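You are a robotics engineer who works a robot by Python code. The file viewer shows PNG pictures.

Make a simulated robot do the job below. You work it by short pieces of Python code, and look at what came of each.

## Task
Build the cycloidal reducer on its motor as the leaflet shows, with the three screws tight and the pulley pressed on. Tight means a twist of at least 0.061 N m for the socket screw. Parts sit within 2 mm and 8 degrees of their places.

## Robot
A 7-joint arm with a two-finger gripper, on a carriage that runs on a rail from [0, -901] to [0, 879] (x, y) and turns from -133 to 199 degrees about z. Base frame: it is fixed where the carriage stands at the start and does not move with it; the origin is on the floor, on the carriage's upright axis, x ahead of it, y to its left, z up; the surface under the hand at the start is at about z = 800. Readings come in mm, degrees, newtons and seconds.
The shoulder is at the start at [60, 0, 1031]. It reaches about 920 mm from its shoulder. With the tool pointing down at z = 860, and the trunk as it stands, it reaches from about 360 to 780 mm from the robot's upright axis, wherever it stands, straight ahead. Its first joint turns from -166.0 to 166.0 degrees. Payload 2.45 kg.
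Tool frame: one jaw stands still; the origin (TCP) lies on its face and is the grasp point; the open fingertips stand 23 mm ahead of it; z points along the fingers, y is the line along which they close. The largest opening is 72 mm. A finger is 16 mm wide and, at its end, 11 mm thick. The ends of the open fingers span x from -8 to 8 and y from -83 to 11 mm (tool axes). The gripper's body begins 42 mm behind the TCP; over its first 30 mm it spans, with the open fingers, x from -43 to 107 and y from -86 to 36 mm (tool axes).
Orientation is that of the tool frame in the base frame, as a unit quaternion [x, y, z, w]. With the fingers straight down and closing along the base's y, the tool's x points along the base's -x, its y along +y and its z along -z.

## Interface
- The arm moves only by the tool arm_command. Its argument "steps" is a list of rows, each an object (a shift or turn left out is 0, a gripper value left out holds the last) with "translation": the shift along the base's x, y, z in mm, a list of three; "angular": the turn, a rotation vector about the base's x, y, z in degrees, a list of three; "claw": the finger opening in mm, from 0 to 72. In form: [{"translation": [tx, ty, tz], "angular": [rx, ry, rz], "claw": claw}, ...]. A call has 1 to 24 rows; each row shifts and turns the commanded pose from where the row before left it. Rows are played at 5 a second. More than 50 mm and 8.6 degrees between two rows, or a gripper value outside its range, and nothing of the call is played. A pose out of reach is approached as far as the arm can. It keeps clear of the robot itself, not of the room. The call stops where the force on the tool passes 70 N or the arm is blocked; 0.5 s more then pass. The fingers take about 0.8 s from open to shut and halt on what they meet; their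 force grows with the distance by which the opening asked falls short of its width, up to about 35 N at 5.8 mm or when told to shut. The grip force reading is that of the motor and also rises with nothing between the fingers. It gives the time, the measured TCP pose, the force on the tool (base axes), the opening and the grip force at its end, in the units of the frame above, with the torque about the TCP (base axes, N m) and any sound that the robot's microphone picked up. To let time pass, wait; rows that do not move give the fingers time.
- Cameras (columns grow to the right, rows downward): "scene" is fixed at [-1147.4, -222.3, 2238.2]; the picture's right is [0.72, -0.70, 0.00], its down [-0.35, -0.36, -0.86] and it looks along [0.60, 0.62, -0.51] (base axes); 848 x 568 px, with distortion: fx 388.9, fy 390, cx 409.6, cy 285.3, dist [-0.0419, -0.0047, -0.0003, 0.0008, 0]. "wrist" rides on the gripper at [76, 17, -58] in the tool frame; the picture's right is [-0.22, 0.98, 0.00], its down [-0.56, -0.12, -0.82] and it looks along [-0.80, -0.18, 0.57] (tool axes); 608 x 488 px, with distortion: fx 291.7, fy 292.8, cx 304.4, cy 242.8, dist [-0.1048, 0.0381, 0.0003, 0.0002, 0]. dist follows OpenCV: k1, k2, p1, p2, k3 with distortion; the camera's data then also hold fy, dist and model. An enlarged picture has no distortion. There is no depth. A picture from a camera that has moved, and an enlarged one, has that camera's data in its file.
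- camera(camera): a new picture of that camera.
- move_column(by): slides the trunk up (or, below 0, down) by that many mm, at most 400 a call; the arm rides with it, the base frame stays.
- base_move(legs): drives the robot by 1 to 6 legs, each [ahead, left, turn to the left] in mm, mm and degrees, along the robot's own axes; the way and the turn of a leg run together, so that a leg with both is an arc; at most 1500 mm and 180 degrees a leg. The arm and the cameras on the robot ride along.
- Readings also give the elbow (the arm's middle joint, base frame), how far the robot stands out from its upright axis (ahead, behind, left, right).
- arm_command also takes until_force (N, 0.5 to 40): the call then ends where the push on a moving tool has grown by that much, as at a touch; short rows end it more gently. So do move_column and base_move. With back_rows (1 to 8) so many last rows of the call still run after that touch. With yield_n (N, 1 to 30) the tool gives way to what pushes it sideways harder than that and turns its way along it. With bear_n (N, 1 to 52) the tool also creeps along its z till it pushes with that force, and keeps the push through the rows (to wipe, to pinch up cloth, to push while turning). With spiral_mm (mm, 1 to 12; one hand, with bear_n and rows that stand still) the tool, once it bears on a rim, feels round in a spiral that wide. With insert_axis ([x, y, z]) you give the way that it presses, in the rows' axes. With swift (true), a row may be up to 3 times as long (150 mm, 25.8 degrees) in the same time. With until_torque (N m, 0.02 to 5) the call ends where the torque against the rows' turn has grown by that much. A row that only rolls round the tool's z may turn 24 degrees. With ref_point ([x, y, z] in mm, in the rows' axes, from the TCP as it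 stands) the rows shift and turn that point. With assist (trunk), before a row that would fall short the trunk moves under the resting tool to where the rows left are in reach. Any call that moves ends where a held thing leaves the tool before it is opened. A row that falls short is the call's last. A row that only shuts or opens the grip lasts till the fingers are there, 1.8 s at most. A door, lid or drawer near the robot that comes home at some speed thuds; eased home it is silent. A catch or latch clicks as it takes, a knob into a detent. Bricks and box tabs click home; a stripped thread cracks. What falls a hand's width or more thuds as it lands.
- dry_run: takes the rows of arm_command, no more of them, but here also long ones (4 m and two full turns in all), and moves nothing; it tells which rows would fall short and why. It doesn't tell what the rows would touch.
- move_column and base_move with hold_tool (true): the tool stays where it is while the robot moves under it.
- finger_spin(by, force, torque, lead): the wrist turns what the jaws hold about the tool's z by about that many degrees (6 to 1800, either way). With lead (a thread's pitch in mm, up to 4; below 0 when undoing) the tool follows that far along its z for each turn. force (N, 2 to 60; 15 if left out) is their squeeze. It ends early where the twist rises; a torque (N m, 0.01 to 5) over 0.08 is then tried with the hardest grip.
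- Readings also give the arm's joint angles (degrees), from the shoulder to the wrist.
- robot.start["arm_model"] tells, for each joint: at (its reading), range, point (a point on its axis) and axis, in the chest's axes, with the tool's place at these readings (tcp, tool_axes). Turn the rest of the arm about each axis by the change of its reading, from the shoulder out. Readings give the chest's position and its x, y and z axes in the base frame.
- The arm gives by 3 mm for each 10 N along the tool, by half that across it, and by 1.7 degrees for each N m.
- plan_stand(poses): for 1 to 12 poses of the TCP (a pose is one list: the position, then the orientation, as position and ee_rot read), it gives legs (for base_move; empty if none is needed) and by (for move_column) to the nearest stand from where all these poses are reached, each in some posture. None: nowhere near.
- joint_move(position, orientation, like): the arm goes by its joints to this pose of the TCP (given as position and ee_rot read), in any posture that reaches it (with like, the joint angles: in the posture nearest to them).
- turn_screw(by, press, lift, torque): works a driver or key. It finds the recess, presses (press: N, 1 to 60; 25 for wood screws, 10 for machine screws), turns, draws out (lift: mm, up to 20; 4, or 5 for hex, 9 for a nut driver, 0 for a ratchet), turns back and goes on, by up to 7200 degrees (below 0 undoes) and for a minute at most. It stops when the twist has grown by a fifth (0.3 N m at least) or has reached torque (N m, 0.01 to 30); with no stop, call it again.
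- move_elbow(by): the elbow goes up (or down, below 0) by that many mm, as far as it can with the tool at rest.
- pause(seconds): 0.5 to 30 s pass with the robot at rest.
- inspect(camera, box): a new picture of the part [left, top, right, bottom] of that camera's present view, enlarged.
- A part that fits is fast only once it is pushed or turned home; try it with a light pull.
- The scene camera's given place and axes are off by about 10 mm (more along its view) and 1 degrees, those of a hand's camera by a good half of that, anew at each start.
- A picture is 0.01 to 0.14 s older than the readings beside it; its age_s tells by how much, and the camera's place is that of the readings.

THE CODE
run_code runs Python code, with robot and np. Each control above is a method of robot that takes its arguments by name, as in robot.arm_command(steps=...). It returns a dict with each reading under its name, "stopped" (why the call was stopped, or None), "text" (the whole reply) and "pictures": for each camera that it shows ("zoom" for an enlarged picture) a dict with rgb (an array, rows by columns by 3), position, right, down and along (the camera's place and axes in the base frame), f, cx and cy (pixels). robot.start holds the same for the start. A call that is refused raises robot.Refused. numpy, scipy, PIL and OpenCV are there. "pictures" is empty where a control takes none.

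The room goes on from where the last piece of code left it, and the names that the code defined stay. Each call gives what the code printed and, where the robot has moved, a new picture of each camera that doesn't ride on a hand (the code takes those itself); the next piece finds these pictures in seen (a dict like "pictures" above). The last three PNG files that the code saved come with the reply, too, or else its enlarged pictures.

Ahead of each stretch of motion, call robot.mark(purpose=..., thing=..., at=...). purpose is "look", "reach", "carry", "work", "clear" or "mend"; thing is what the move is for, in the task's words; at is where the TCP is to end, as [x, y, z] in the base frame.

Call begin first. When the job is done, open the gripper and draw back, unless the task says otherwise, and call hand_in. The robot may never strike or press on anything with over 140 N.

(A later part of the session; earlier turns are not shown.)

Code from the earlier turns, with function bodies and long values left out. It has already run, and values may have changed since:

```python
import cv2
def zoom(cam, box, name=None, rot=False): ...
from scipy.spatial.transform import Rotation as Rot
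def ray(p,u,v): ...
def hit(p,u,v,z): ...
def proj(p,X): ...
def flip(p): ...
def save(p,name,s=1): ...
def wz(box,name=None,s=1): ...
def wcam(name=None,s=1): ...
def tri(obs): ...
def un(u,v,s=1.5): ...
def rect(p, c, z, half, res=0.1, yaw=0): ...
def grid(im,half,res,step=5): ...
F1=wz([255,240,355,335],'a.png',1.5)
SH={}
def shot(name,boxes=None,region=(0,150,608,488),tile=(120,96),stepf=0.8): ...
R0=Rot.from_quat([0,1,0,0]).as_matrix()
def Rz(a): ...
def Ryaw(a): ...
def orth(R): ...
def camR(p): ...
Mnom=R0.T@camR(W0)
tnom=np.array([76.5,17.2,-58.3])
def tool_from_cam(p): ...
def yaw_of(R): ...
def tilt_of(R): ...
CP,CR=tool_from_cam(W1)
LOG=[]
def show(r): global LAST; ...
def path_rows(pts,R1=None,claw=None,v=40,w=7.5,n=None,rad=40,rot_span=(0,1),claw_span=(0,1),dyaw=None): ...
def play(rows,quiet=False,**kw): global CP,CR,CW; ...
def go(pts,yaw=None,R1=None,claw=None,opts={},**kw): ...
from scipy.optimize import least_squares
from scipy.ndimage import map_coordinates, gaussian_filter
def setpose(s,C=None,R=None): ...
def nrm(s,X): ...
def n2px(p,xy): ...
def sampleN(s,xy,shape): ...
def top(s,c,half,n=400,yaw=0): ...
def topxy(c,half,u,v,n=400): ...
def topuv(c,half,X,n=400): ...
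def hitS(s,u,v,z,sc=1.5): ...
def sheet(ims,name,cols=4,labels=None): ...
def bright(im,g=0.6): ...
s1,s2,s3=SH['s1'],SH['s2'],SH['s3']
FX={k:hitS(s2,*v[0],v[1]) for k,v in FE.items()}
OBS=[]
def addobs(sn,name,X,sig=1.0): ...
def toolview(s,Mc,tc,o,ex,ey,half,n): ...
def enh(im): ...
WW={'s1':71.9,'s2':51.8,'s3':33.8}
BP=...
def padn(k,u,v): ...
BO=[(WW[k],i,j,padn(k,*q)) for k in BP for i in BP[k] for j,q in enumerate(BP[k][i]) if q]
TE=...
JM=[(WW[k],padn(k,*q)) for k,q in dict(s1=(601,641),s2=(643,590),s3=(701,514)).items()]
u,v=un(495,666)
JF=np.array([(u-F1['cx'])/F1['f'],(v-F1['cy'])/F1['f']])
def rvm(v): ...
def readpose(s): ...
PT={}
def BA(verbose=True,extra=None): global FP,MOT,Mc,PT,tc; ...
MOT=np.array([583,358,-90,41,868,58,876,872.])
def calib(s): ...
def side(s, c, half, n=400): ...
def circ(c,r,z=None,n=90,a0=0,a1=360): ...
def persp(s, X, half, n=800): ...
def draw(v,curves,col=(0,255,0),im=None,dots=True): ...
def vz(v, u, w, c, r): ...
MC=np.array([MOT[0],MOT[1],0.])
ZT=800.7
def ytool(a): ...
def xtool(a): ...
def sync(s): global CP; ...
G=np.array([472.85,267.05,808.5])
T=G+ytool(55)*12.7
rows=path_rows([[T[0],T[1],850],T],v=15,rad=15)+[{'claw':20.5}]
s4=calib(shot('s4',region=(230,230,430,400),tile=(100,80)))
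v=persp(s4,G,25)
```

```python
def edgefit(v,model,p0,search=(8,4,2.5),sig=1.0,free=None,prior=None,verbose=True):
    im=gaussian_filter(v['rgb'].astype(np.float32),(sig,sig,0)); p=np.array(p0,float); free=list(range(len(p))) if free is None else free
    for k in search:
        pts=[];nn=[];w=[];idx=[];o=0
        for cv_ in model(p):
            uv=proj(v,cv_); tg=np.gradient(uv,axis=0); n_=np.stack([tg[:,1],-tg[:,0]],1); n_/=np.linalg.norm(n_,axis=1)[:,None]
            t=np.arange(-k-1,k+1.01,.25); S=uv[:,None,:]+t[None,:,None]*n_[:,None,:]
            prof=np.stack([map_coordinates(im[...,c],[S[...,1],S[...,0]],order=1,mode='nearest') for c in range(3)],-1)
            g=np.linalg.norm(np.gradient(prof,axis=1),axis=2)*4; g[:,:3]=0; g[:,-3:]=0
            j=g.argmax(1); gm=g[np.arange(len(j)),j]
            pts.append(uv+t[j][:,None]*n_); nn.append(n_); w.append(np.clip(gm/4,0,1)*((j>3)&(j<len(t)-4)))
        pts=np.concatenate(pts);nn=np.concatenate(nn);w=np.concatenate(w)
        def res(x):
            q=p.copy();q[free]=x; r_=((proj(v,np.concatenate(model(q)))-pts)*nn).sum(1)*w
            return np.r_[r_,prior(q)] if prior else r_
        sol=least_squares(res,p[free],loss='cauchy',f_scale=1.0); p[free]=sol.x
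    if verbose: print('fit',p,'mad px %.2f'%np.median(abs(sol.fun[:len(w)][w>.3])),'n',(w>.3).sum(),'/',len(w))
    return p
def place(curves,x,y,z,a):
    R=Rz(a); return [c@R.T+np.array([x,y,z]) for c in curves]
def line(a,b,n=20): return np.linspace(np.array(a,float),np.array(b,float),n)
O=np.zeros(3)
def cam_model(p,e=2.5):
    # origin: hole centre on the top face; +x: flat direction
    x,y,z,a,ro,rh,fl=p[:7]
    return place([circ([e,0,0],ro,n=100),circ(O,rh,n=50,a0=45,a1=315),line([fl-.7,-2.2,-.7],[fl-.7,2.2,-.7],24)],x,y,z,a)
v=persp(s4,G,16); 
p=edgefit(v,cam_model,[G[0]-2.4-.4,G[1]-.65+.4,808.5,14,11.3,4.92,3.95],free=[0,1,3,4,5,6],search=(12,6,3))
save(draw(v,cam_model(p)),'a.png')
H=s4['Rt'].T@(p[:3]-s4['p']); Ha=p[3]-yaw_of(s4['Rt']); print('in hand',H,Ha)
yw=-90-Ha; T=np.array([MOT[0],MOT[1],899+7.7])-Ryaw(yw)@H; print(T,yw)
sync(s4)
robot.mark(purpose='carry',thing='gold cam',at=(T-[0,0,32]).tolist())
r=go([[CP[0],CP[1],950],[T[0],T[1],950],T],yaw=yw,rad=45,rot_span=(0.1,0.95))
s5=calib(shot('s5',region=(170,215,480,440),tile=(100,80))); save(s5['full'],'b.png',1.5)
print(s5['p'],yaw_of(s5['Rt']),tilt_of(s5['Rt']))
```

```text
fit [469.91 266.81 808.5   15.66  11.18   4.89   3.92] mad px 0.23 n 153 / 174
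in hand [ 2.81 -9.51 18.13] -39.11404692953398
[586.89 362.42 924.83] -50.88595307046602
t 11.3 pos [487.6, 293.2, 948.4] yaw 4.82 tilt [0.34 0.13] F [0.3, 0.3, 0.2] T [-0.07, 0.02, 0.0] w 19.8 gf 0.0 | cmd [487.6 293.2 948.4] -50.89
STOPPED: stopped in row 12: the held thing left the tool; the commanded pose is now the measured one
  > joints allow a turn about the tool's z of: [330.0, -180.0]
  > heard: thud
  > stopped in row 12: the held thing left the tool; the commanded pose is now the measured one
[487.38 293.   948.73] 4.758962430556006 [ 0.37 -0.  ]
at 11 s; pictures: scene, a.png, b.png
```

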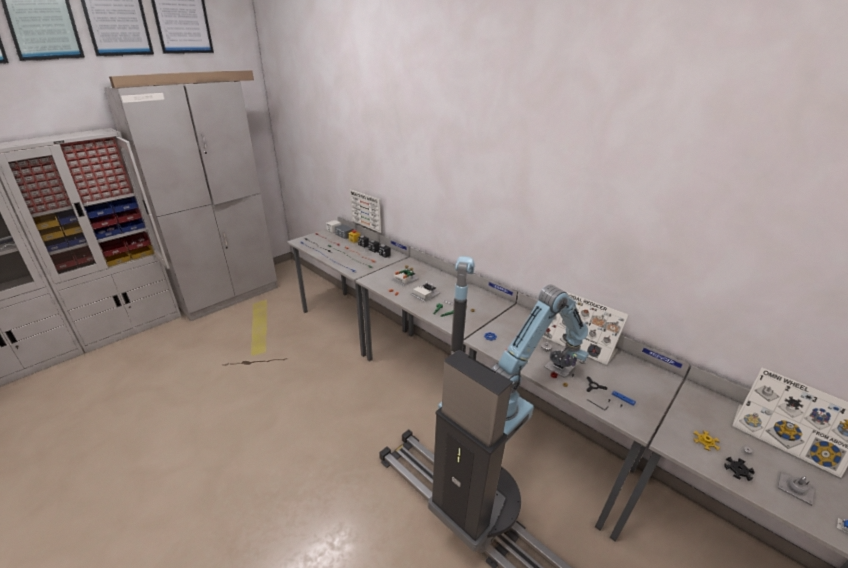

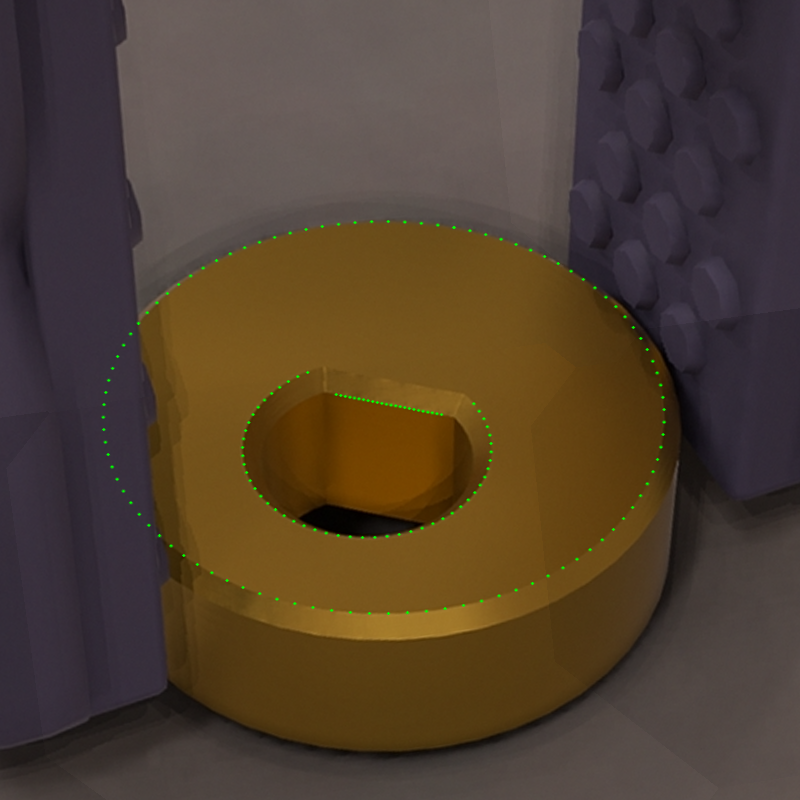

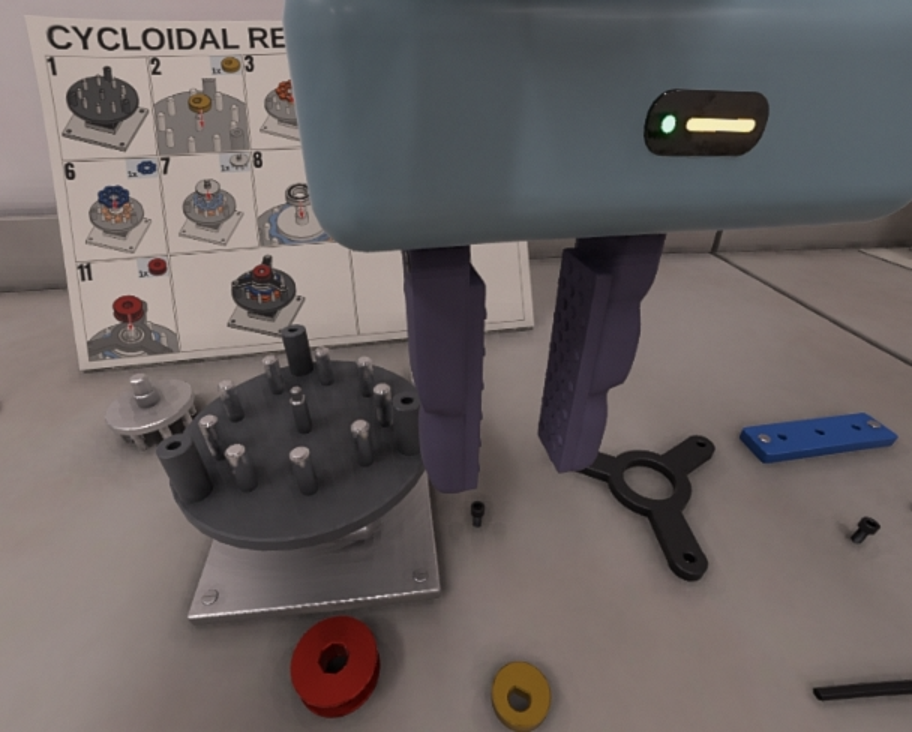

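```python
CR=s5['Rt'].copy(); CW=20.5
s5=calib(shot('s5',region=(40,200,608,488),tile=(100,80)))
s5['tiles'].append(wz([305,420,390,488]))
g0=hitS(s5,521,694,808.5); print(g0)
ks=['bsFR','bsFL','sp1','sp2','pul','bb','scr','post0','post1','post2','shaft']+['pin%d'%i for i in range(9)]
ims=[]
for k in ks:
    h=10 if k!='pul' else 20
    im=bright(top(s5,PT[k],h,240)); cv2.drawMarker(im,(120,120),(0,255,0),cv2.MARKER_CROSS,8,1); ims.append(im)
sheet(ims,'a.png',5,ks)
save(grid(bright(top(s5,g0,16,800)),16,.04,2),'b.png')
```

```text
[469.4  273.12 808.5 ]
at 11 s; pictures: a.png, b.png
```

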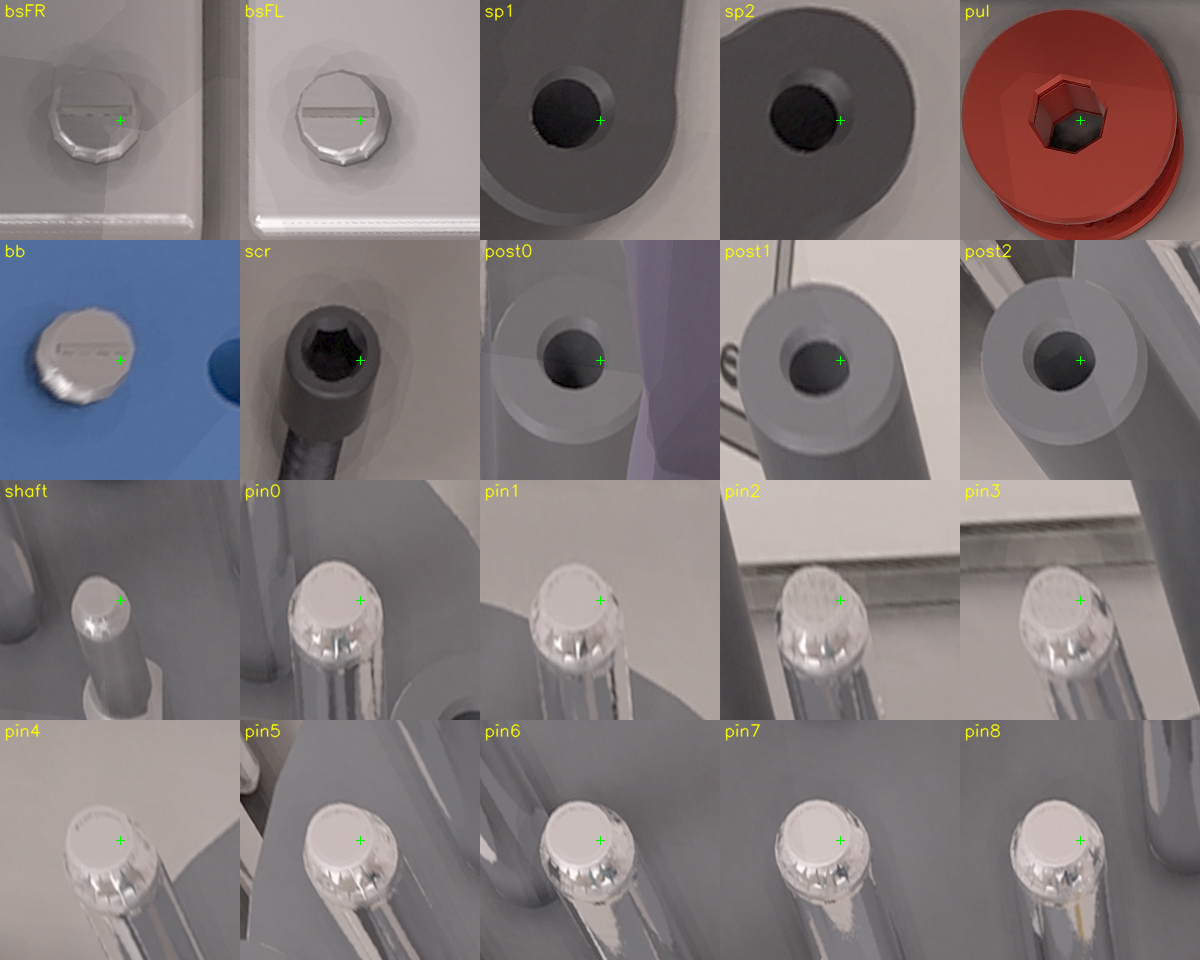

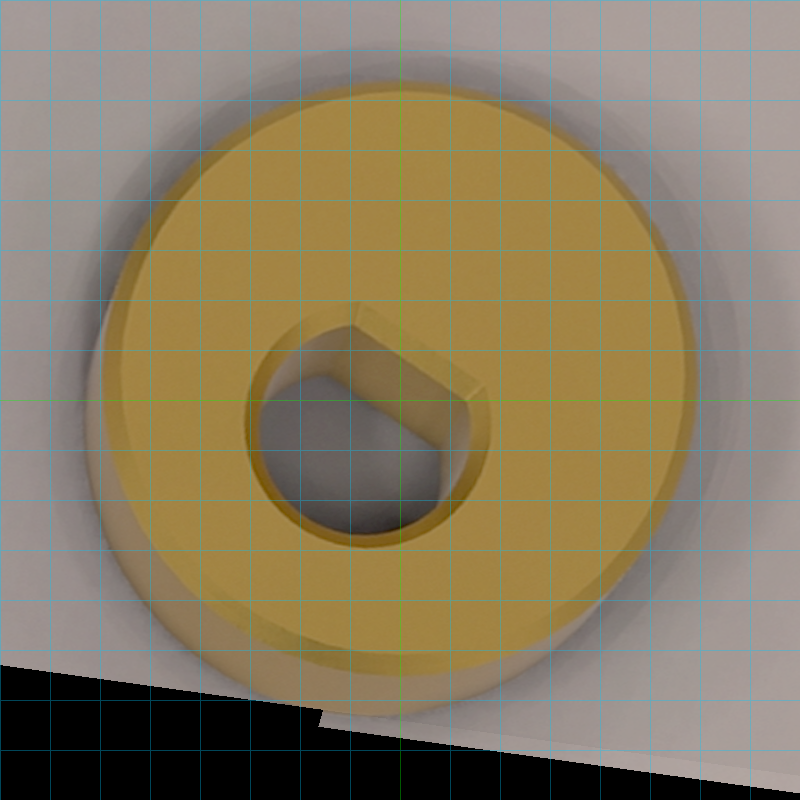

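```python
c5=dict(bsFR=(96,111),bsFL=(98,112),sp1=(93,107),sp2=(92,111),pul=(108,113),bb=(93,108),scr=(93,110),post0=(93,113.5),post1=(97,120.5),post2=(99.5,114.5),shaft=(96,117),pin0=(95,114),pin1=(94,118),pin2=(95,120),pin3=(97,119),pin4=(101,118),pin5=(99,116),pin6=(98,114),pin7=(96,113),pin8=(95,113))
for k,(u,v_) in c5.items(): addobs('s5',k,topxy(PT[k],10 if k!='pul' else 20,u,v_,240))
import inspect as _i
SIGP,SIGR=1.0,0.2
def BA(verbose=True,extra=None):
    global Mc,tc,PT,FP,MOT
    sns=sorted({o[0] for o in OBS}); cnt={}
    for o in OBS: cnt[o[1]]=cnt.get(o[1],0)+1
    names=[k for k in cnt if not k.startswith(('pin','post','shaft'))]
    for k in names:
        if k not in PT: PT[k]=FX[k].copy()
    x0=np.r_[np.zeros(6),[4,4,19,0,7,3,23],MOT,np.zeros(6*len(sns)),np.concatenate([PT[k] for k in names])]
    RP={k:readpose(SH[k]) for k in sns}
    def unpack(x):
        M=rvm(x[:3])@Mnom; t=tnom+x[3:6]; fp=x[6:13]; mot=x[13:21]; o=21
        poses={}
        for i,k in enumerate(sns):
            d=x[o+6*i:o+6*i+6]; p,R=RP[k]; R=rvm(d[3:])@R; p=p+d[:3]; poses[k]=(p+R@t,R@M,p,R,d)
        o+=6*len(sns); pts={k:x[o+3*i:o+3*i+3] for i,k in enumerate(names)}
        cx,cy,a,Rp,zp,Rq,zq,zs=mot
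        for i in range(9): pts['pin%d'%i]=np.array([cx+Rp*np.cos(np.radians(a+40*i)),cy+Rp*np.sin(np.radians(a+40*i)),zp])
        for i in range(3): pts['post%d'%i]=np.array([cx+Rq*np.cos(np.radians(a-20+120*i)),cy+Rq*np.sin(np.radians(a-20+120*i)),zq])
        pts['shaft']=np.array([cx,cy,zs])
        return M,t,fp,mot,poses,pts
    def res(x,split=False):
        M,t,fp,mot,poses,pts=unpack(x); r1=[];r2=[];r3=[]
        for sn,k,xy,sig in OBS:
            C,R=poses[sn][:2]; c=(pts[k]-C)@R; r1+=list((c[:2]/c[2]-xy)/(0.0005*sig))
        px,pz,z0,y0,xj,tj,zj=fp
        def pn(X): c=(np.array(X)-t)@M; return c[:2]/c[2]
        for w,i,j,xy in BO: r2+=list((pn([(j+.5*(i%2)-1.25)*px,-w-y0,z0-i*pz])-xy)/0.0008)
        for w,xy in JM: r2+=list((pn([xj,-w-tj,zj])-xy)/0.001)
        r2+=list((pn([xj,tj,zj])-JF)/0.001)
        for w,xy in TE:
            d=M@np.r_[xy,1]; d2=d[1:]/np.linalg.norm(d[1:]); q=np.array([-w-y0-0.6-0.8,23-0.8])-t[1:]
            r2.append((abs(d2[0]*q[1]-d2[1]*q[0])-0.8)/0.1)
        for k in sns: d=poses[k][4]; r3+=list(d[:3]/SIGP)+list(d[3:]/SIGR)
        r3+=[(pts['bsFR'][2]-pts['bsFL'][2])/.05,(pts['sp0'][2]-pts['sp1'][2])/.05,(pts['sp0'][2]-pts['sp2'][2])/.05]
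        r3+=list(x[:3]/1.0)+list(x[3:6]/6)+[(px-pz)/.02,(mot[3]-40)/.05,(mot[5]-55)/.05]
        if extra: r3+=extra(pts,poses)
        if split: return np.array(r1),np.array(r2),np.array(r3)
        return np.r_[r1,r2,r3]
    sol=least_squares(res,x0,loss='soft_l1',f_scale=1.5)
    Mc,tc,FP,MOT,poses,pts=unpack(sol.x); PT.update(pts)
    for k in sns: setpose(SH[k],*poses[k][:2]); SH[k]['p'],SH[k]['Rt']=poses[k][2:4]
    if verbose:
        r1,r2,r3=res(sol.x,True); cov=np.linalg.pinv(sol.jac.T@sol.jac); sd=np.sqrt(np.diag(cov))
        print('rms',r1.std(),r2.std(),r3.std(),'drot',sol.x[:3],sd[:3],'tc',tc,sd[3:6]); print('finger',FP,'motor',MOT,sd[13:21])
        for k in sns: print(k,poses[k][4],'tool',poses[k][2],'yaw %.2f'%yaw_of(poses[k][3]),tilt_of(poses[k][3]))
        print({k:np.round(PT[k],2).tolist() for k in names})
        print('worst',[(OBS[i//2][:2],round(float(r1[i]),1)) for i in np.argsort(-abs(r1))[:6]])
BA()
print(SH['s5']['read']['joint angles'], [l['joint angles'] for l in LOG])
v=persp(s3,PT['gold'],16); pg=edgefit(v,cam_model,[PT['gold'][0]-2.4,PT['gold'][1]-.65,PT['gold'][2],15,11.2,4.9,3.92],free=[0,1,3,4,5,6],search=(12,6,3))
for z in (799.5,800,800.5,801,801.5): print(z,proj(v,circ(pg[:3]+Rz(pg[3])@[2.5,0,0],11.8,z+.6,n=720))[:,1].max())
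save(bright(v['rgb']),'a.png')
```

```text
rms 0.5632849982069402 0.22427657196106324 0.48549370069379766 drot [ 0.24 -0.7   0.07] [0.08 0.08 0.09] tc [ 77.58  22.25 -63.39] [0.25 0.28 0.31]
finger [ 4.21  4.21 17.26  0.17  8.1   4.17 22.12] motor [577.67 358.82 -90.    40.02 888.62  55.   894.05 891.63] [0.7  0.69 0.14 0.04 0.6  0.04 0.6  0.61]
s0 [ 0.11  0.33  0.22  0.12 -0.04 -0.01] tool [ 459.26  -96.92 1101.72] yaw -0.01 [0.04 0.12]
s1 [ 0.37  0.06 -0.06 -0.1  -0.03 -0.02] tool [ 458.55  302.5  1101.81] yaw -0.40 [-0.02 -0.02]
s2 [ 0.05  0.75 -0.42  0.12  0.04 -0.07] tool [452.23 269.25 983.2 ] yaw 29.91 [-0.09 -0.06]
s3 [ 0.32  0.13 -0.07  0.02 -0.01  0.1 ] tool [458.68 272.73 873.36] yaw 55.03 [0.03 0.11]
s5 [-1.   -1.92  0.33  0.07 -0.07 -0.01] tool [486.38 291.08 949.06] yaw 4.75 [0.44 0.07]
{'gold': [472.9, 267.18, 808.67], 'bsFR': [526.59, 307.78, 810.43], 'bsFL': [526.57, 409.65, 810.43], 'sp0': [602.06, 207.58, 808.84], 'sp1': [515.04, 168.8, 808.84], 'sp2': [591.97, 112.79, 808.85], 'pul': [490.71, 346.67, 814.71], 'bear': [708.15, 287.35, 810.5], 'grey': [701.38, 649.23, 809.87], 'bb': [587.89, 65.9, 811.3], 'scr': [558.19, 273.74, 817.54], 'wash': [488.01, 514.38, 804.54]}
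worst [(('s1', 'pul'), -2.9), (('s2', 'pin3'), -1.5), (('s5', 'pul'), 1.5), (('s5', 'pin4'), -1.4), (('s1', 'post1'), -1.4), (('s1', 'bsFR'), 1.2)]
[12.1, 27.5, -2.7, 117.4, -7.9, 40.3, -32.1] [[22.9, 21.4, 5.6, 120.4, -15.0, 44.7, -56.9], [24.7, 35.2, 8.8, 123.4, -19.6, 25.7, -67.2], [22.4, 41.6, 6.4, 122.6, -19.4, 19.1, -63.6], [12.1, 27.5, -2.7, 117.4, -7.9, 40.3, -32.1]]
fit [470.51 266.64 808.67  15.78  11.27   4.95   3.94] mad px 0.23 n 172 / 174
799.5 761.5293123131266
800 755.3209416962434
800.5 749.0798470443967
801 742.8057689435905
801.5 736.4984452306188
at 11 s; pictures: a.png
```

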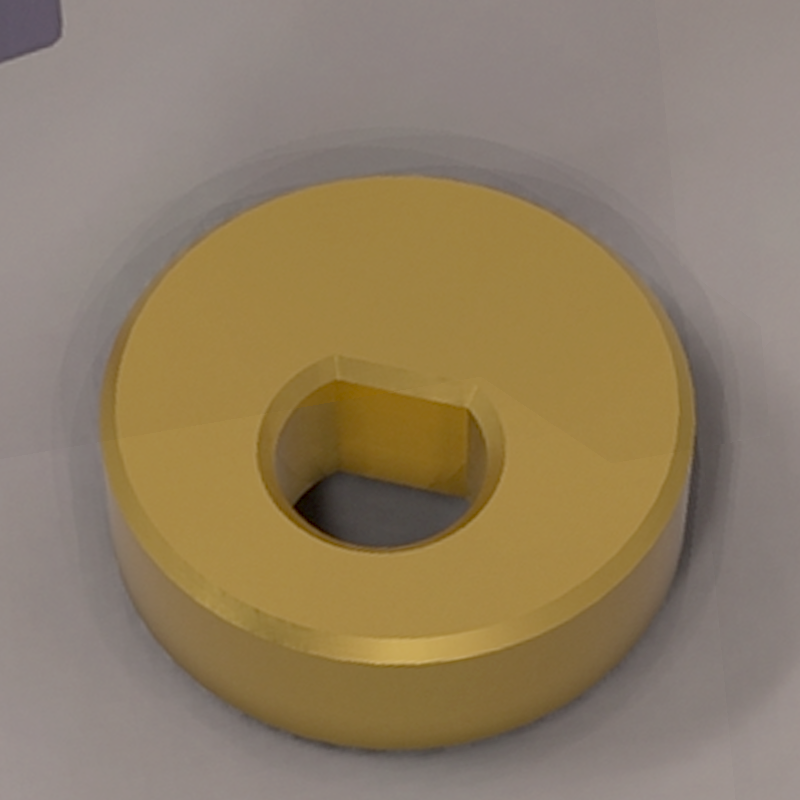

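```python
ZT=800.6
g0=hitS(s5,521,694,808.6)
v=persp(s5,g0,16); pg=edgefit(v,cam_model,[g0[0]-1,g0[1]+1.3,808.6,-33,11.27,4.95,3.94],free=[0,1,3],search=(25,12,6,3))
G=pg[:3]+Rz(pg[3])@[2.5,0,0]; print(G)
CP=np.array(SH['s5']['read']['position']); CR=s5['Rt'].copy()
T=G+ytool(20)*13.0; T[2]=ZT+14+23
robot.mark(purpose='mend',thing='gold cam',at=[T[0],T[1],ZT+23.5])
r=go([[T[0],T[1],900],T],yaw=20,claw=33,v=30,rot_span=(0,.7))
s6=calib(shot('s6',region=(230,220,450,410),tile=(100,80))); save(s6['full'],'a.png',1.5)
v=persp(s6,G,16); pg=edgefit(v,cam_model,pg,free=[0,1,3],search=(50,25,12,6,3))
save(draw(v,cam_model(pg)),'b.png')
G=pg[:3]+Rz(pg[3])@[2.5,0,0]; print(G,'in tool',s6['Rt'].T@(G-s6['p']),s6['p'])
```

```text
fit [467.57 272.6  808.6  -34.3   11.27   4.95   3.94] mad px 0.25 n 166 / 174
[469.64 271.19 808.6 ]
t 13.1 pos [463.7, 281.3, 839.9] yaw 20.15 tilt [0.11 0.02] F [-1.0, -0.2, 0.5] T [0.0, -0.01, 0.0] w 33.2 gf 0.1 | cmd [465.19 283.41 837.6 ] 20.00
  > joints allow a turn about the tool's z of: [350.0, -180.0]
fit [466.94 272.61 808.6  -34.51  11.27   4.95   3.94] mad px 0.25 n 150 / 174
[469.   271.19 808.6 ] in tool [ -1.52 -11.7   31.79] [463.51 281.66 840.39]
at 13 s; pictures: scene, a.png, b.png
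```

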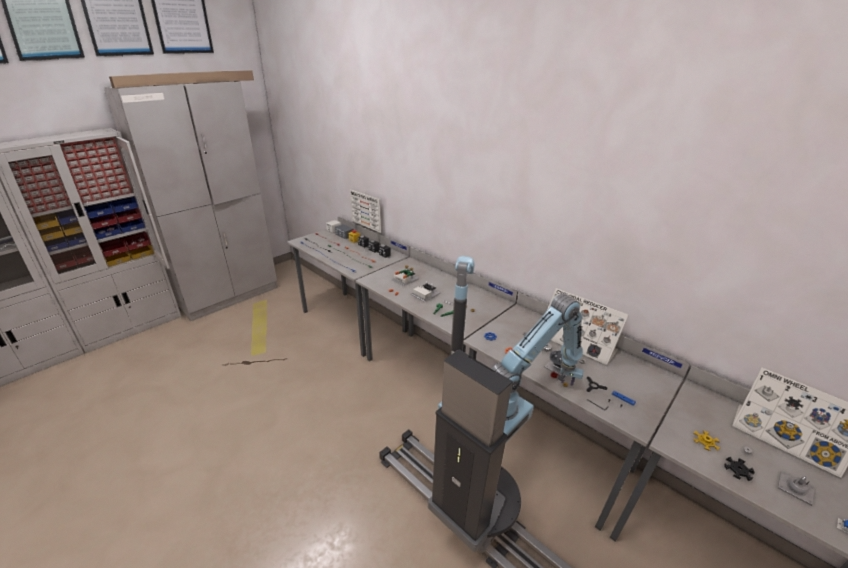

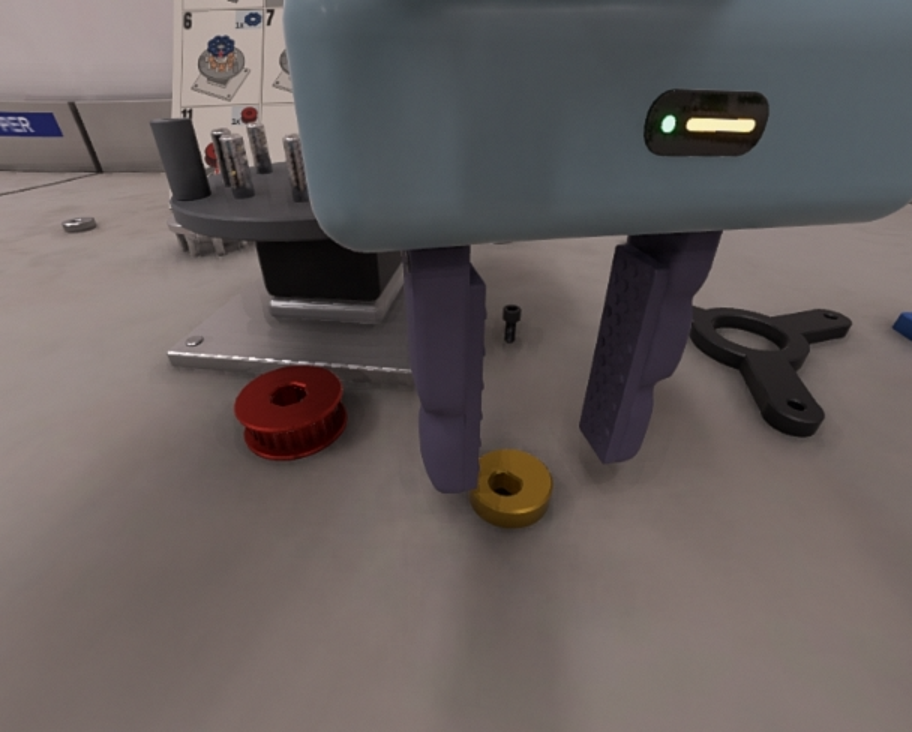

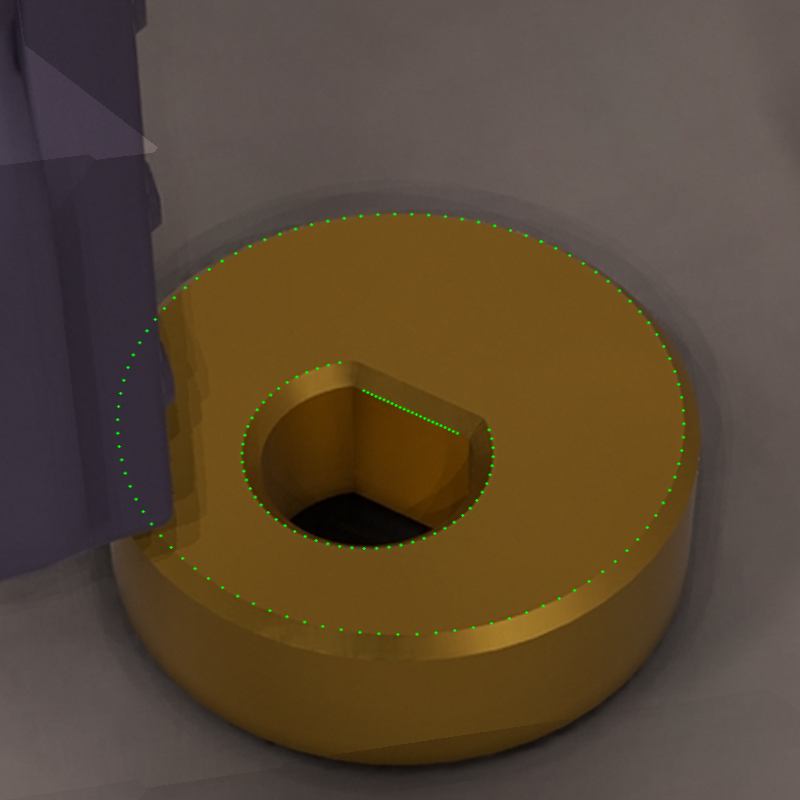

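```python
sync(s6)
T=G+ytool(20)*13.1
rows=path_rows([[T[0],T[1],CP[2]-7],[T[0],T[1],ZT+23+2.5]],v=6,rad=3)+[{'translation':[0,0,-0.7]}]*7+[{'translation':[0,0,0.9]}]
r=play(rows,until_force=3,back_rows=1)
s7=calib(shot('s7',region=(250,240,410,370),tile=(100,80))); print(s7['p'])
v=persp(s7,G,16); pg7=edgefit(v,cam_model,pg,free=[0,1,3],search=(50,25,12,6,3))
G7=pg7[:3]+Rz(pg7[3])@[2.5,0,0]; print(G7,'in tool',s7['Rt'].T@(G7-s7['p']))
save(bright(persp(s7,G,28)['rgb']),'a.png')
```

```text
t 15.9 pos [465.4, 284.8, 825.2] yaw 20.15 tilt [0.23 0.04] F [0.0, -0.8, 0.1] T [0.0, 0.01, 0.0] w 33.2 gf 0.0 | cmd [464.52 283.5  822.1 ] 20.00
  > joints allow a turn about the tool's z of: [300.0, -180.0]
  > a touch in row 8; it went on from row 12
[465.53 284.38 825.29]
fit [468.66 272.74 808.6  -32.78  11.27   4.95   3.94] mad px 0.93 n 158 / 174
[470.76 271.38 808.6 ] in tool [ -0.42 -13.98  16.71]
at 16 s; pictures: scene, a.png
```

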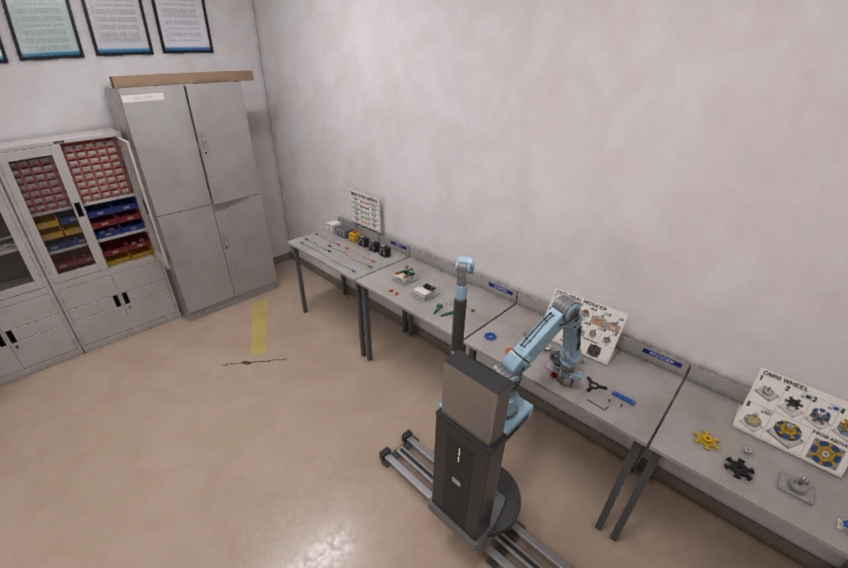

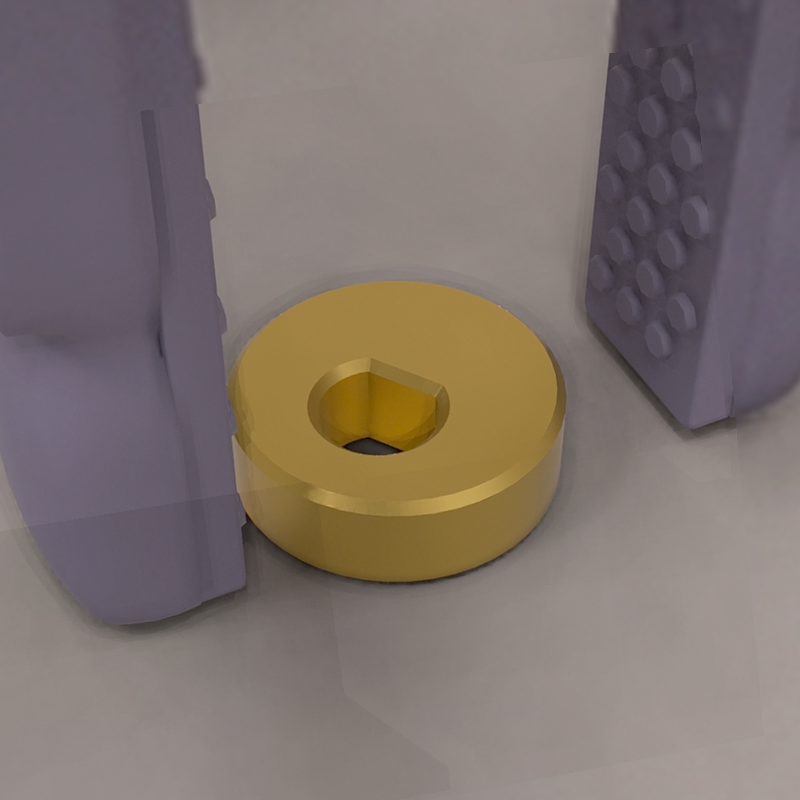

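```python
def toolshot(s):
    # a copy of the shot in a frame that rides with the tool: R0-like axes (yaw 0), origin at TCP
    q=dict(s); q['C']=R0@tc; q['R']=R0@Mc; return q
def cam_model2(p,e=2.5):
    x,y,z,a,tx,ty=p[:6]
    cs=[circ([e,0,0],11.27,n=100),circ(O,4.95,n=50,a0=45,a1=315),line([3.24,-2.2,-.7],[3.24,2.2,-.7],24)]
    R=rvm([tx,ty,0])@Rz(a); return [c@R.T+np.array([x,y,z]) for c in cs]
q=toolshot(s7); v=persp(q,[0,-14,-17],16); ph=edgefit(v,cam_model2,[-1.1,-12,-16.7,-54.5,0,0],free=[0,1,2,3],search=(25,12,6,3))
sync(s7)
robot.mark(purpose='mend',thing='gold cam',at=(CP+[0,0,25]).tolist())
r=play([{'claw':0}]+path_rows([CP+[0,0,25]],v=12))
s8=calib(shot('s8',region=(270,250,390,350),tile=(100,80)))
q=toolshot(s8); v=persp(q,[0,-11.5,-16],16); ph8=edgefit(v,cam_model2,[-1.1,-9.5,-16,-54.5,0,0],search=(40,25,12,6,3))
save(draw(v,cam_model2(ph8)),'a.png')
```

```text
fit [ -1.66 -11.74 -16.13 -54.29   0.     0.  ] mad px 0.25 n 169 / 174
t 17.6 pos [465.5, 282.9, 849.1] yaw 20.15 tilt [0.23 0.04] F [0.2, -0.6, -0.1] T [-0.03, 0.0, 0.02] w 22.5 gf 34.8 | cmd [465.53 284.38 850.29] 20.00
  > joints allow a turn about the tool's z of: [350.0, -180.0]
fit [ -1.62  -9.19 -16.41 -54.33  -0.16  -0.04] mad px 0.25 n 153 / 174
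at 18 s; pictures: scene, a.png
```

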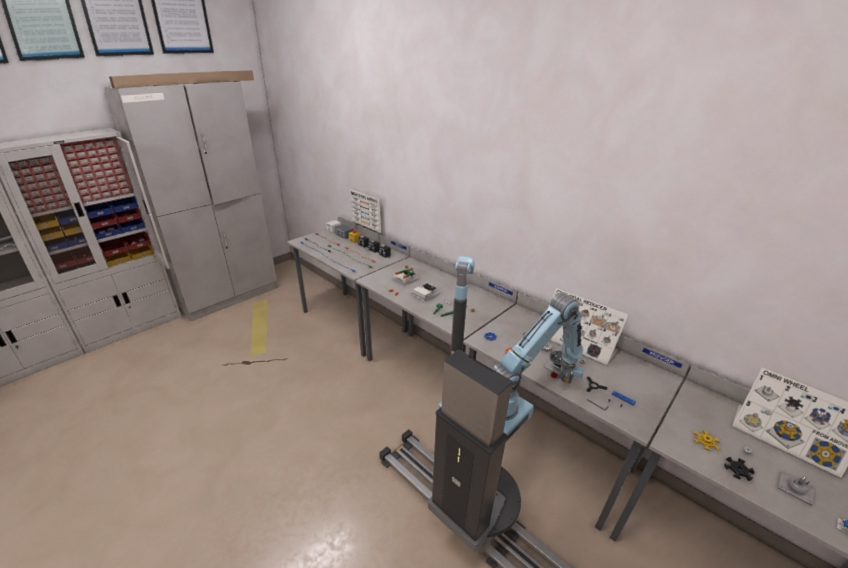

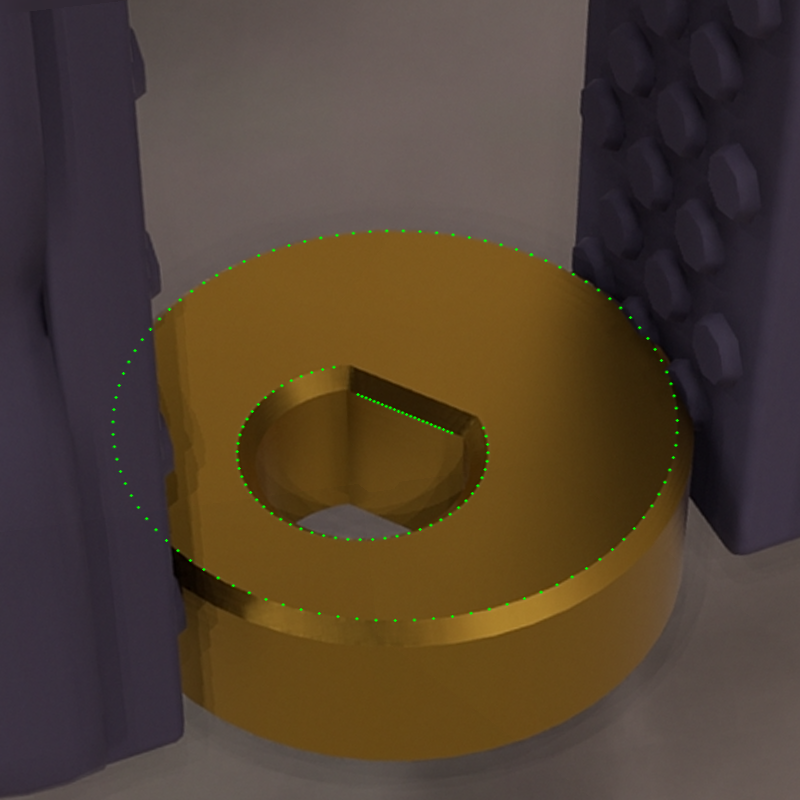

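```python
r=robot.pause(seconds=1.0); show(r)
s9=calib(shot('s9',region=(270,250,390,350),tile=(100,80)))
q=toolshot(s9); v=persp(q,[0,-11.5,-16],16); ph9=edgefit(v,cam_model2,ph8,search=(25,12,6,3))
save(draw(v,cam_model2(ph9)),'a.png')
```

```text
t 18.6 pos [465.5, 282.8, 848.9] yaw 20.15 tilt [0.23 0.04] F [-0.3, 0.8, -0.1] T [0.02, 0.02, 0.0] w 22.5 gf 35.1 | cmd [465.53 284.38 850.29] 20.00
  > mean force: [0.2, -0.25, -0.32]
fit [ -1.63  -9.18 -16.41 -54.29  -0.16  -0.03] mad px 0.23 n 155 / 174
at 19 s; pictures: scene, a.png
```

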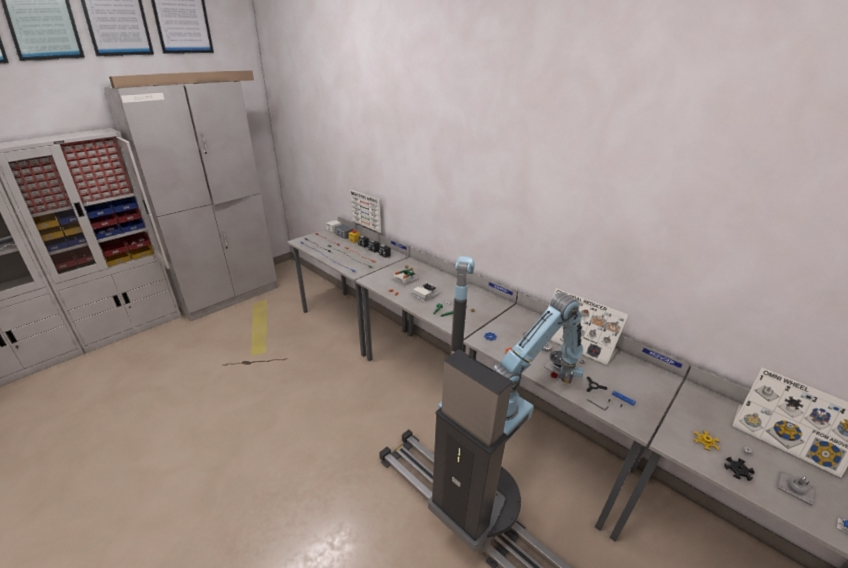

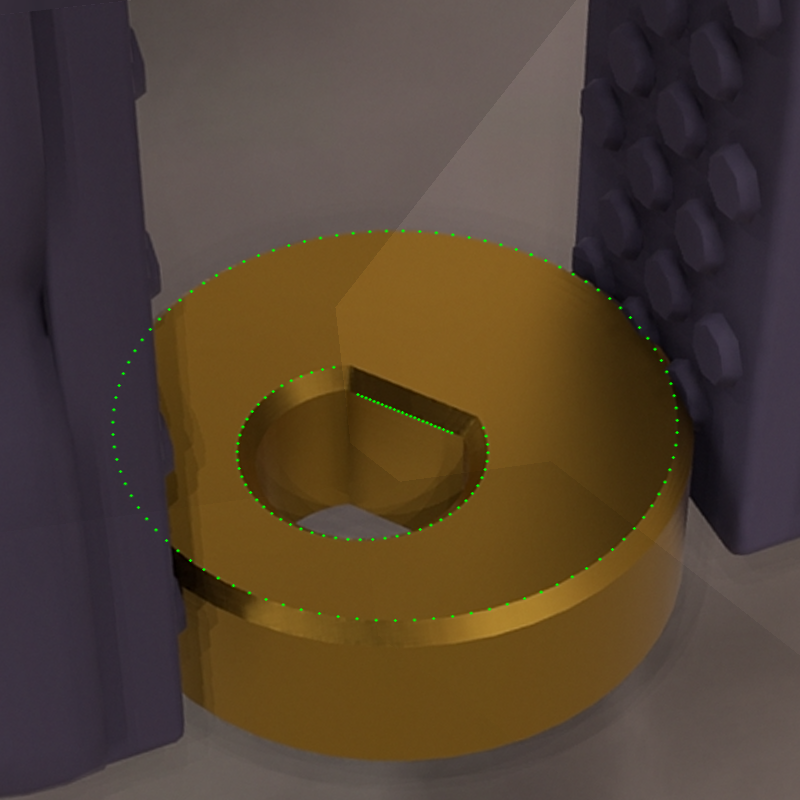

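```python
MC=np.array([MOT[0],MOT[1],0.])
H=ph9[:3].copy(); yw=-90-ph9[3]
T=MC+[0,0,898.5+8]-Rz(yw)@H; print(T,yw)
CP=np.array([465.5,283.5,849.5])
robot.mark(purpose='carry',thing='gold cam',at=(T-[0,0,31]).tolist())
r=go([[CP[0],CP[1],945],[T[0],T[1],945],T],yaw=yw,rad=45,v=28,rot_span=(0.05,0.9))
s10=calib(shot('s10',region=(130,200,520,460),tile=(100,80))); save(s10['full'],'a.png',1.5)
print(s10['p'],yaw_of(s10['Rt']),tilt_of(s10['Rt']))
MK=['post0','post1','post2','shaft']+['pin%d'%i for i in range(9)]
def featsheet(s,ks,name,h=10):
    ims=[]
    for k in ks:
        im=bright(top(s,PT[k],h,240)); cv2.drawMarker(im,(120,120),(0,255,0),cv2.MARKER_CROSS,8,1); ims.append(im)
    sheet(ims,name,5,ks)
featsheet(s10,MK,'b.png')
```

```text
[584.35 365.32 922.91] -35.707216197760275
t 21.3 pos [585.2, 367.1, 922.1] yaw -35.17 tilt [-0.4  -0.11] F [-0.1, -0.6, -0.7] T [0.04, 0.0, -0.02] w 22.5 gf 35.2 | cmd [584.35 365.32 922.91] -35.71
  > joints allow a turn about the tool's z of: [270.0, -220.0]
[583.96 366.42 922.19] -35.211016642303065 [-0.4  -0.09]
at 21 s; pictures: scene, a.png, b.png
```

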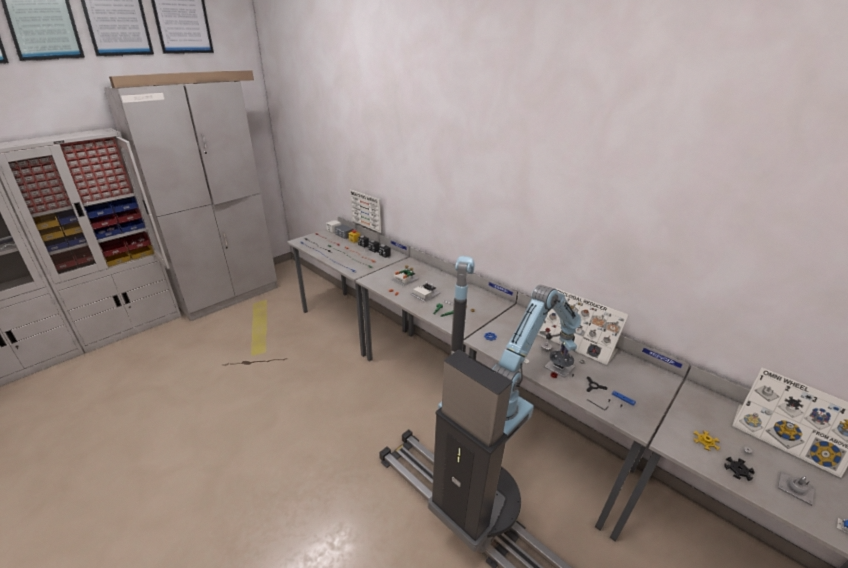

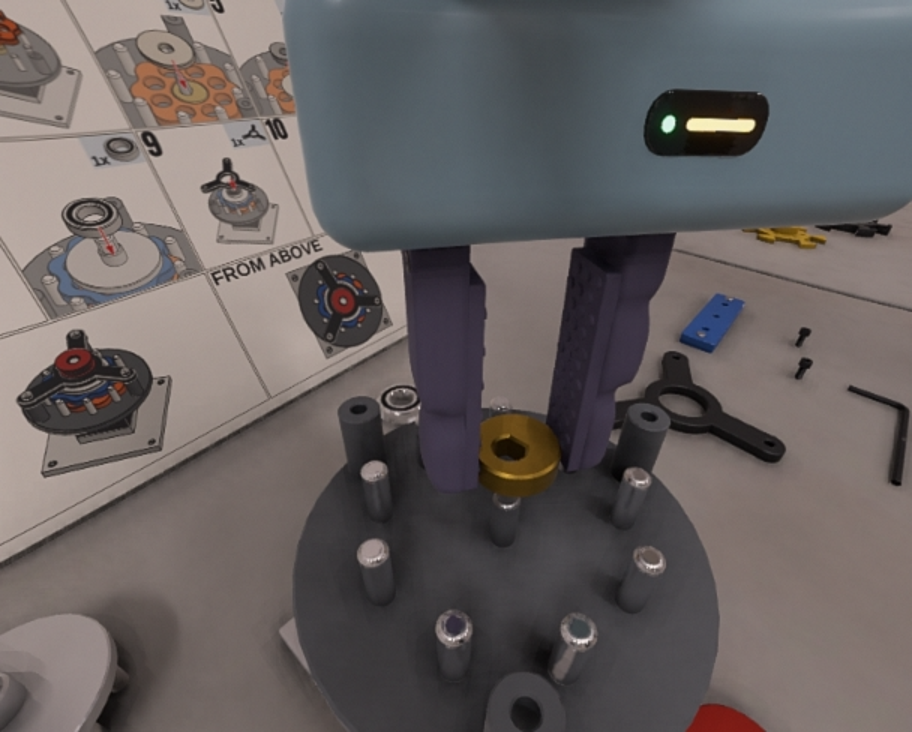

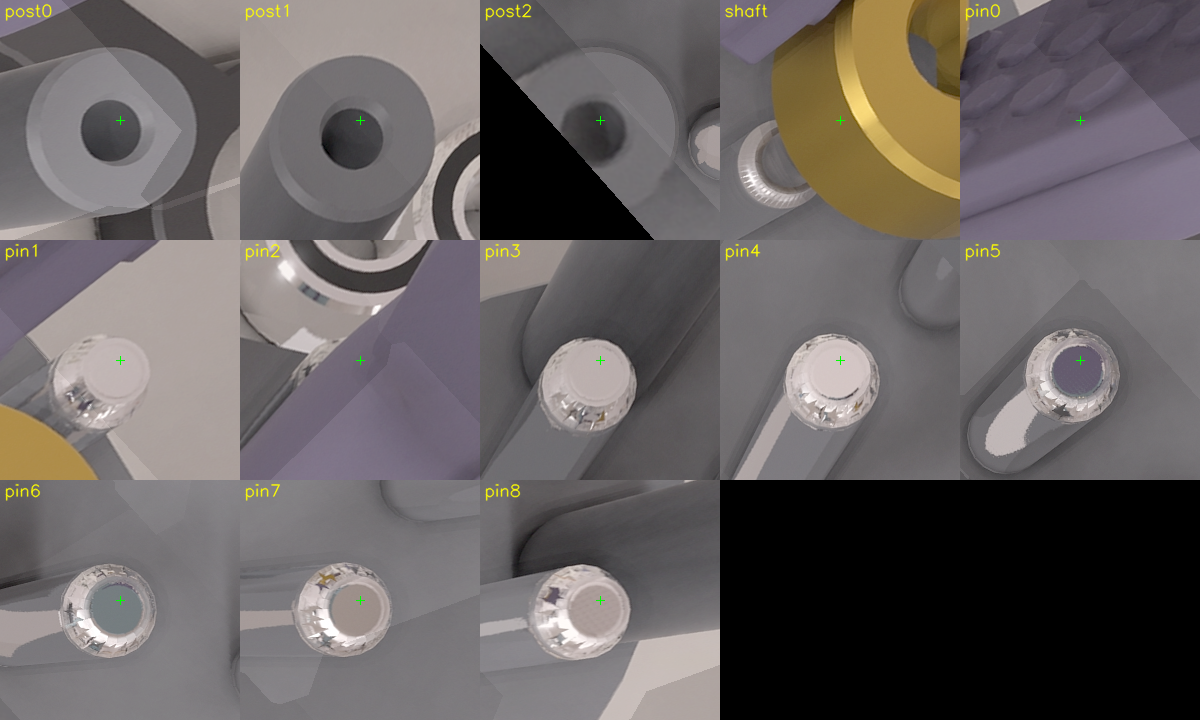

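```python
wzb=wz([300,420,400,488]); s10['tiles'].append(wzb)
GEO=dict(pr=4.0,pdz=1.3,ptop=2.7,qr=6.4,qh=3.15,qo=7.0)
def motor_curves(s,ks,g=GEO):
    cs=[]
    for k in ks:
        c=PT[k]; az=np.degrees(np.arctan2(*(s['C']-c)[1::-1]))
        if k.startswith('pin'): cs+=[circ(c,g['pr'],c[2]-g['pdz'],40,az-110,az+110),circ(c,g['ptop'],None,30)]
        elif k.startswith('post'): cs+=[circ(c,g['qr'],None,70),circ(c,g['qh'],None,40),circ(c,g['qo'],c[2]-.6,40,az-80,az+80)]
    return cs
def refine(s,ks,extra=None,search=(20,10,5,3),name=None,c0=None,half=80,sigr=0.15,n=2000):
    c0=np.array([MOT[0],MOT[1],888.]) if c0 is None else np.array(c0,float)
    v=persp(s,c0,half,n); base=motor_curves(s,ks)+(extra or [])
    p0,R0_=readpose(s); dR=Rot.from_matrix(s['Rt']@R0_.T).as_rotvec(degrees=True)
    def model(p): R=rvm(p[3:6]); return [(c-c0)@R.T+c0+p[:3] for c in base]
    p=edgefit(v,model,np.zeros(6),search=search[:2],free=[0,1,2],verbose=False,prior=lambda q:q[:3]*.3)
    p=edgefit(v,model,p,search=search[1:],prior=lambda q:np.r_[(q[3:5]-dR[:2])/sigr,(q[5]-dR[2])/.5,q[:3]*.3])
    if name: 
        im=draw(v,model(p),im=bright(v['rgb'])); save(im,name,1200/n)
    R=rvm(p[3:6]).T; C=R@(s['C']-c0-p[:3])+c0; setpose(s,C,R@s['R']); s['Rt']=s['R']@Mc.T; s['p']=C-s['Rt']@tc
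    print('tool',s['p'],'yaw %.2f'%yaw_of(s['Rt']),'tilt',tilt_of(s['Rt']),'vs reading',s['p']-p0)
    return v
ks=['post0','post1','pin3','pin4','pin5','pin6','pin7','pin8']
v=refine(s10,ks)
v=persp(s10,[MOT[0],MOT[1],888.],80,2000)
keys=list(GEO)
def m2(p): 
    c0=np.array([MOT[0],MOT[1],888.]);R=rvm(p[3:6]); return [(c-c0)@R.T+c0+p[:3] for c in motor_curves(s10,ks,dict(zip(keys,p[6:])))]
p=edgefit(v,m2,np.r_[np.zeros(6),[GEO[k] for k in keys]],search=(5,3,2)); GEO.update(dict(zip(keys,p[6:])))
v=refine(s10,ks,name='a.png',search=(5,4,3,2))
featsheet(s10,MK,'b.png')
q=toolshot(s10); v=persp(q,[0,-11.5,-16],16); ph10=edgefit(v,cam_model2,ph9,search=(12,6,3))
def tw(s,h): return s['p']+s['Rt']@R0.T@np.array(h)
print('hole at',tw(s10,ph10[:3])-MC,'flat',ph10[3]+yaw_of(s10['Rt']))
```

```text
fit [-0.74  0.03 -0.23 -0.21  0.02  0.02] mad px 0.52 n 648 / 720
tool [584.69 366.25 922.45] yaw -35.23 tilt [-0.38  0.13] vs reading [ 0.73 -0.16  0.26]
fit [-0.02  0.02 -0.05 -0.03 -0.03  0.    3.98  1.27  2.79  6.49  3.08  6.91] mad px 0.25 n 639 / 720
fit [-0.02  0.02 -0.05 -0.04 -0.04  0.  ] mad px 0.25 n 637 / 720
tool [584.74 366.21 922.5 ] yaw -35.23 tilt [-0.42  0.16] vs reading [ 0.78 -0.21  0.31]
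fit [ -1.59  -9.22 -16.46 -54.34  -0.23   0.03] mad px 0.24 n 151 / 174
hole at [  0.34   0.83 906.07] flat -89.57077557493264
at 21 s; pictures: a.png, b.png
```

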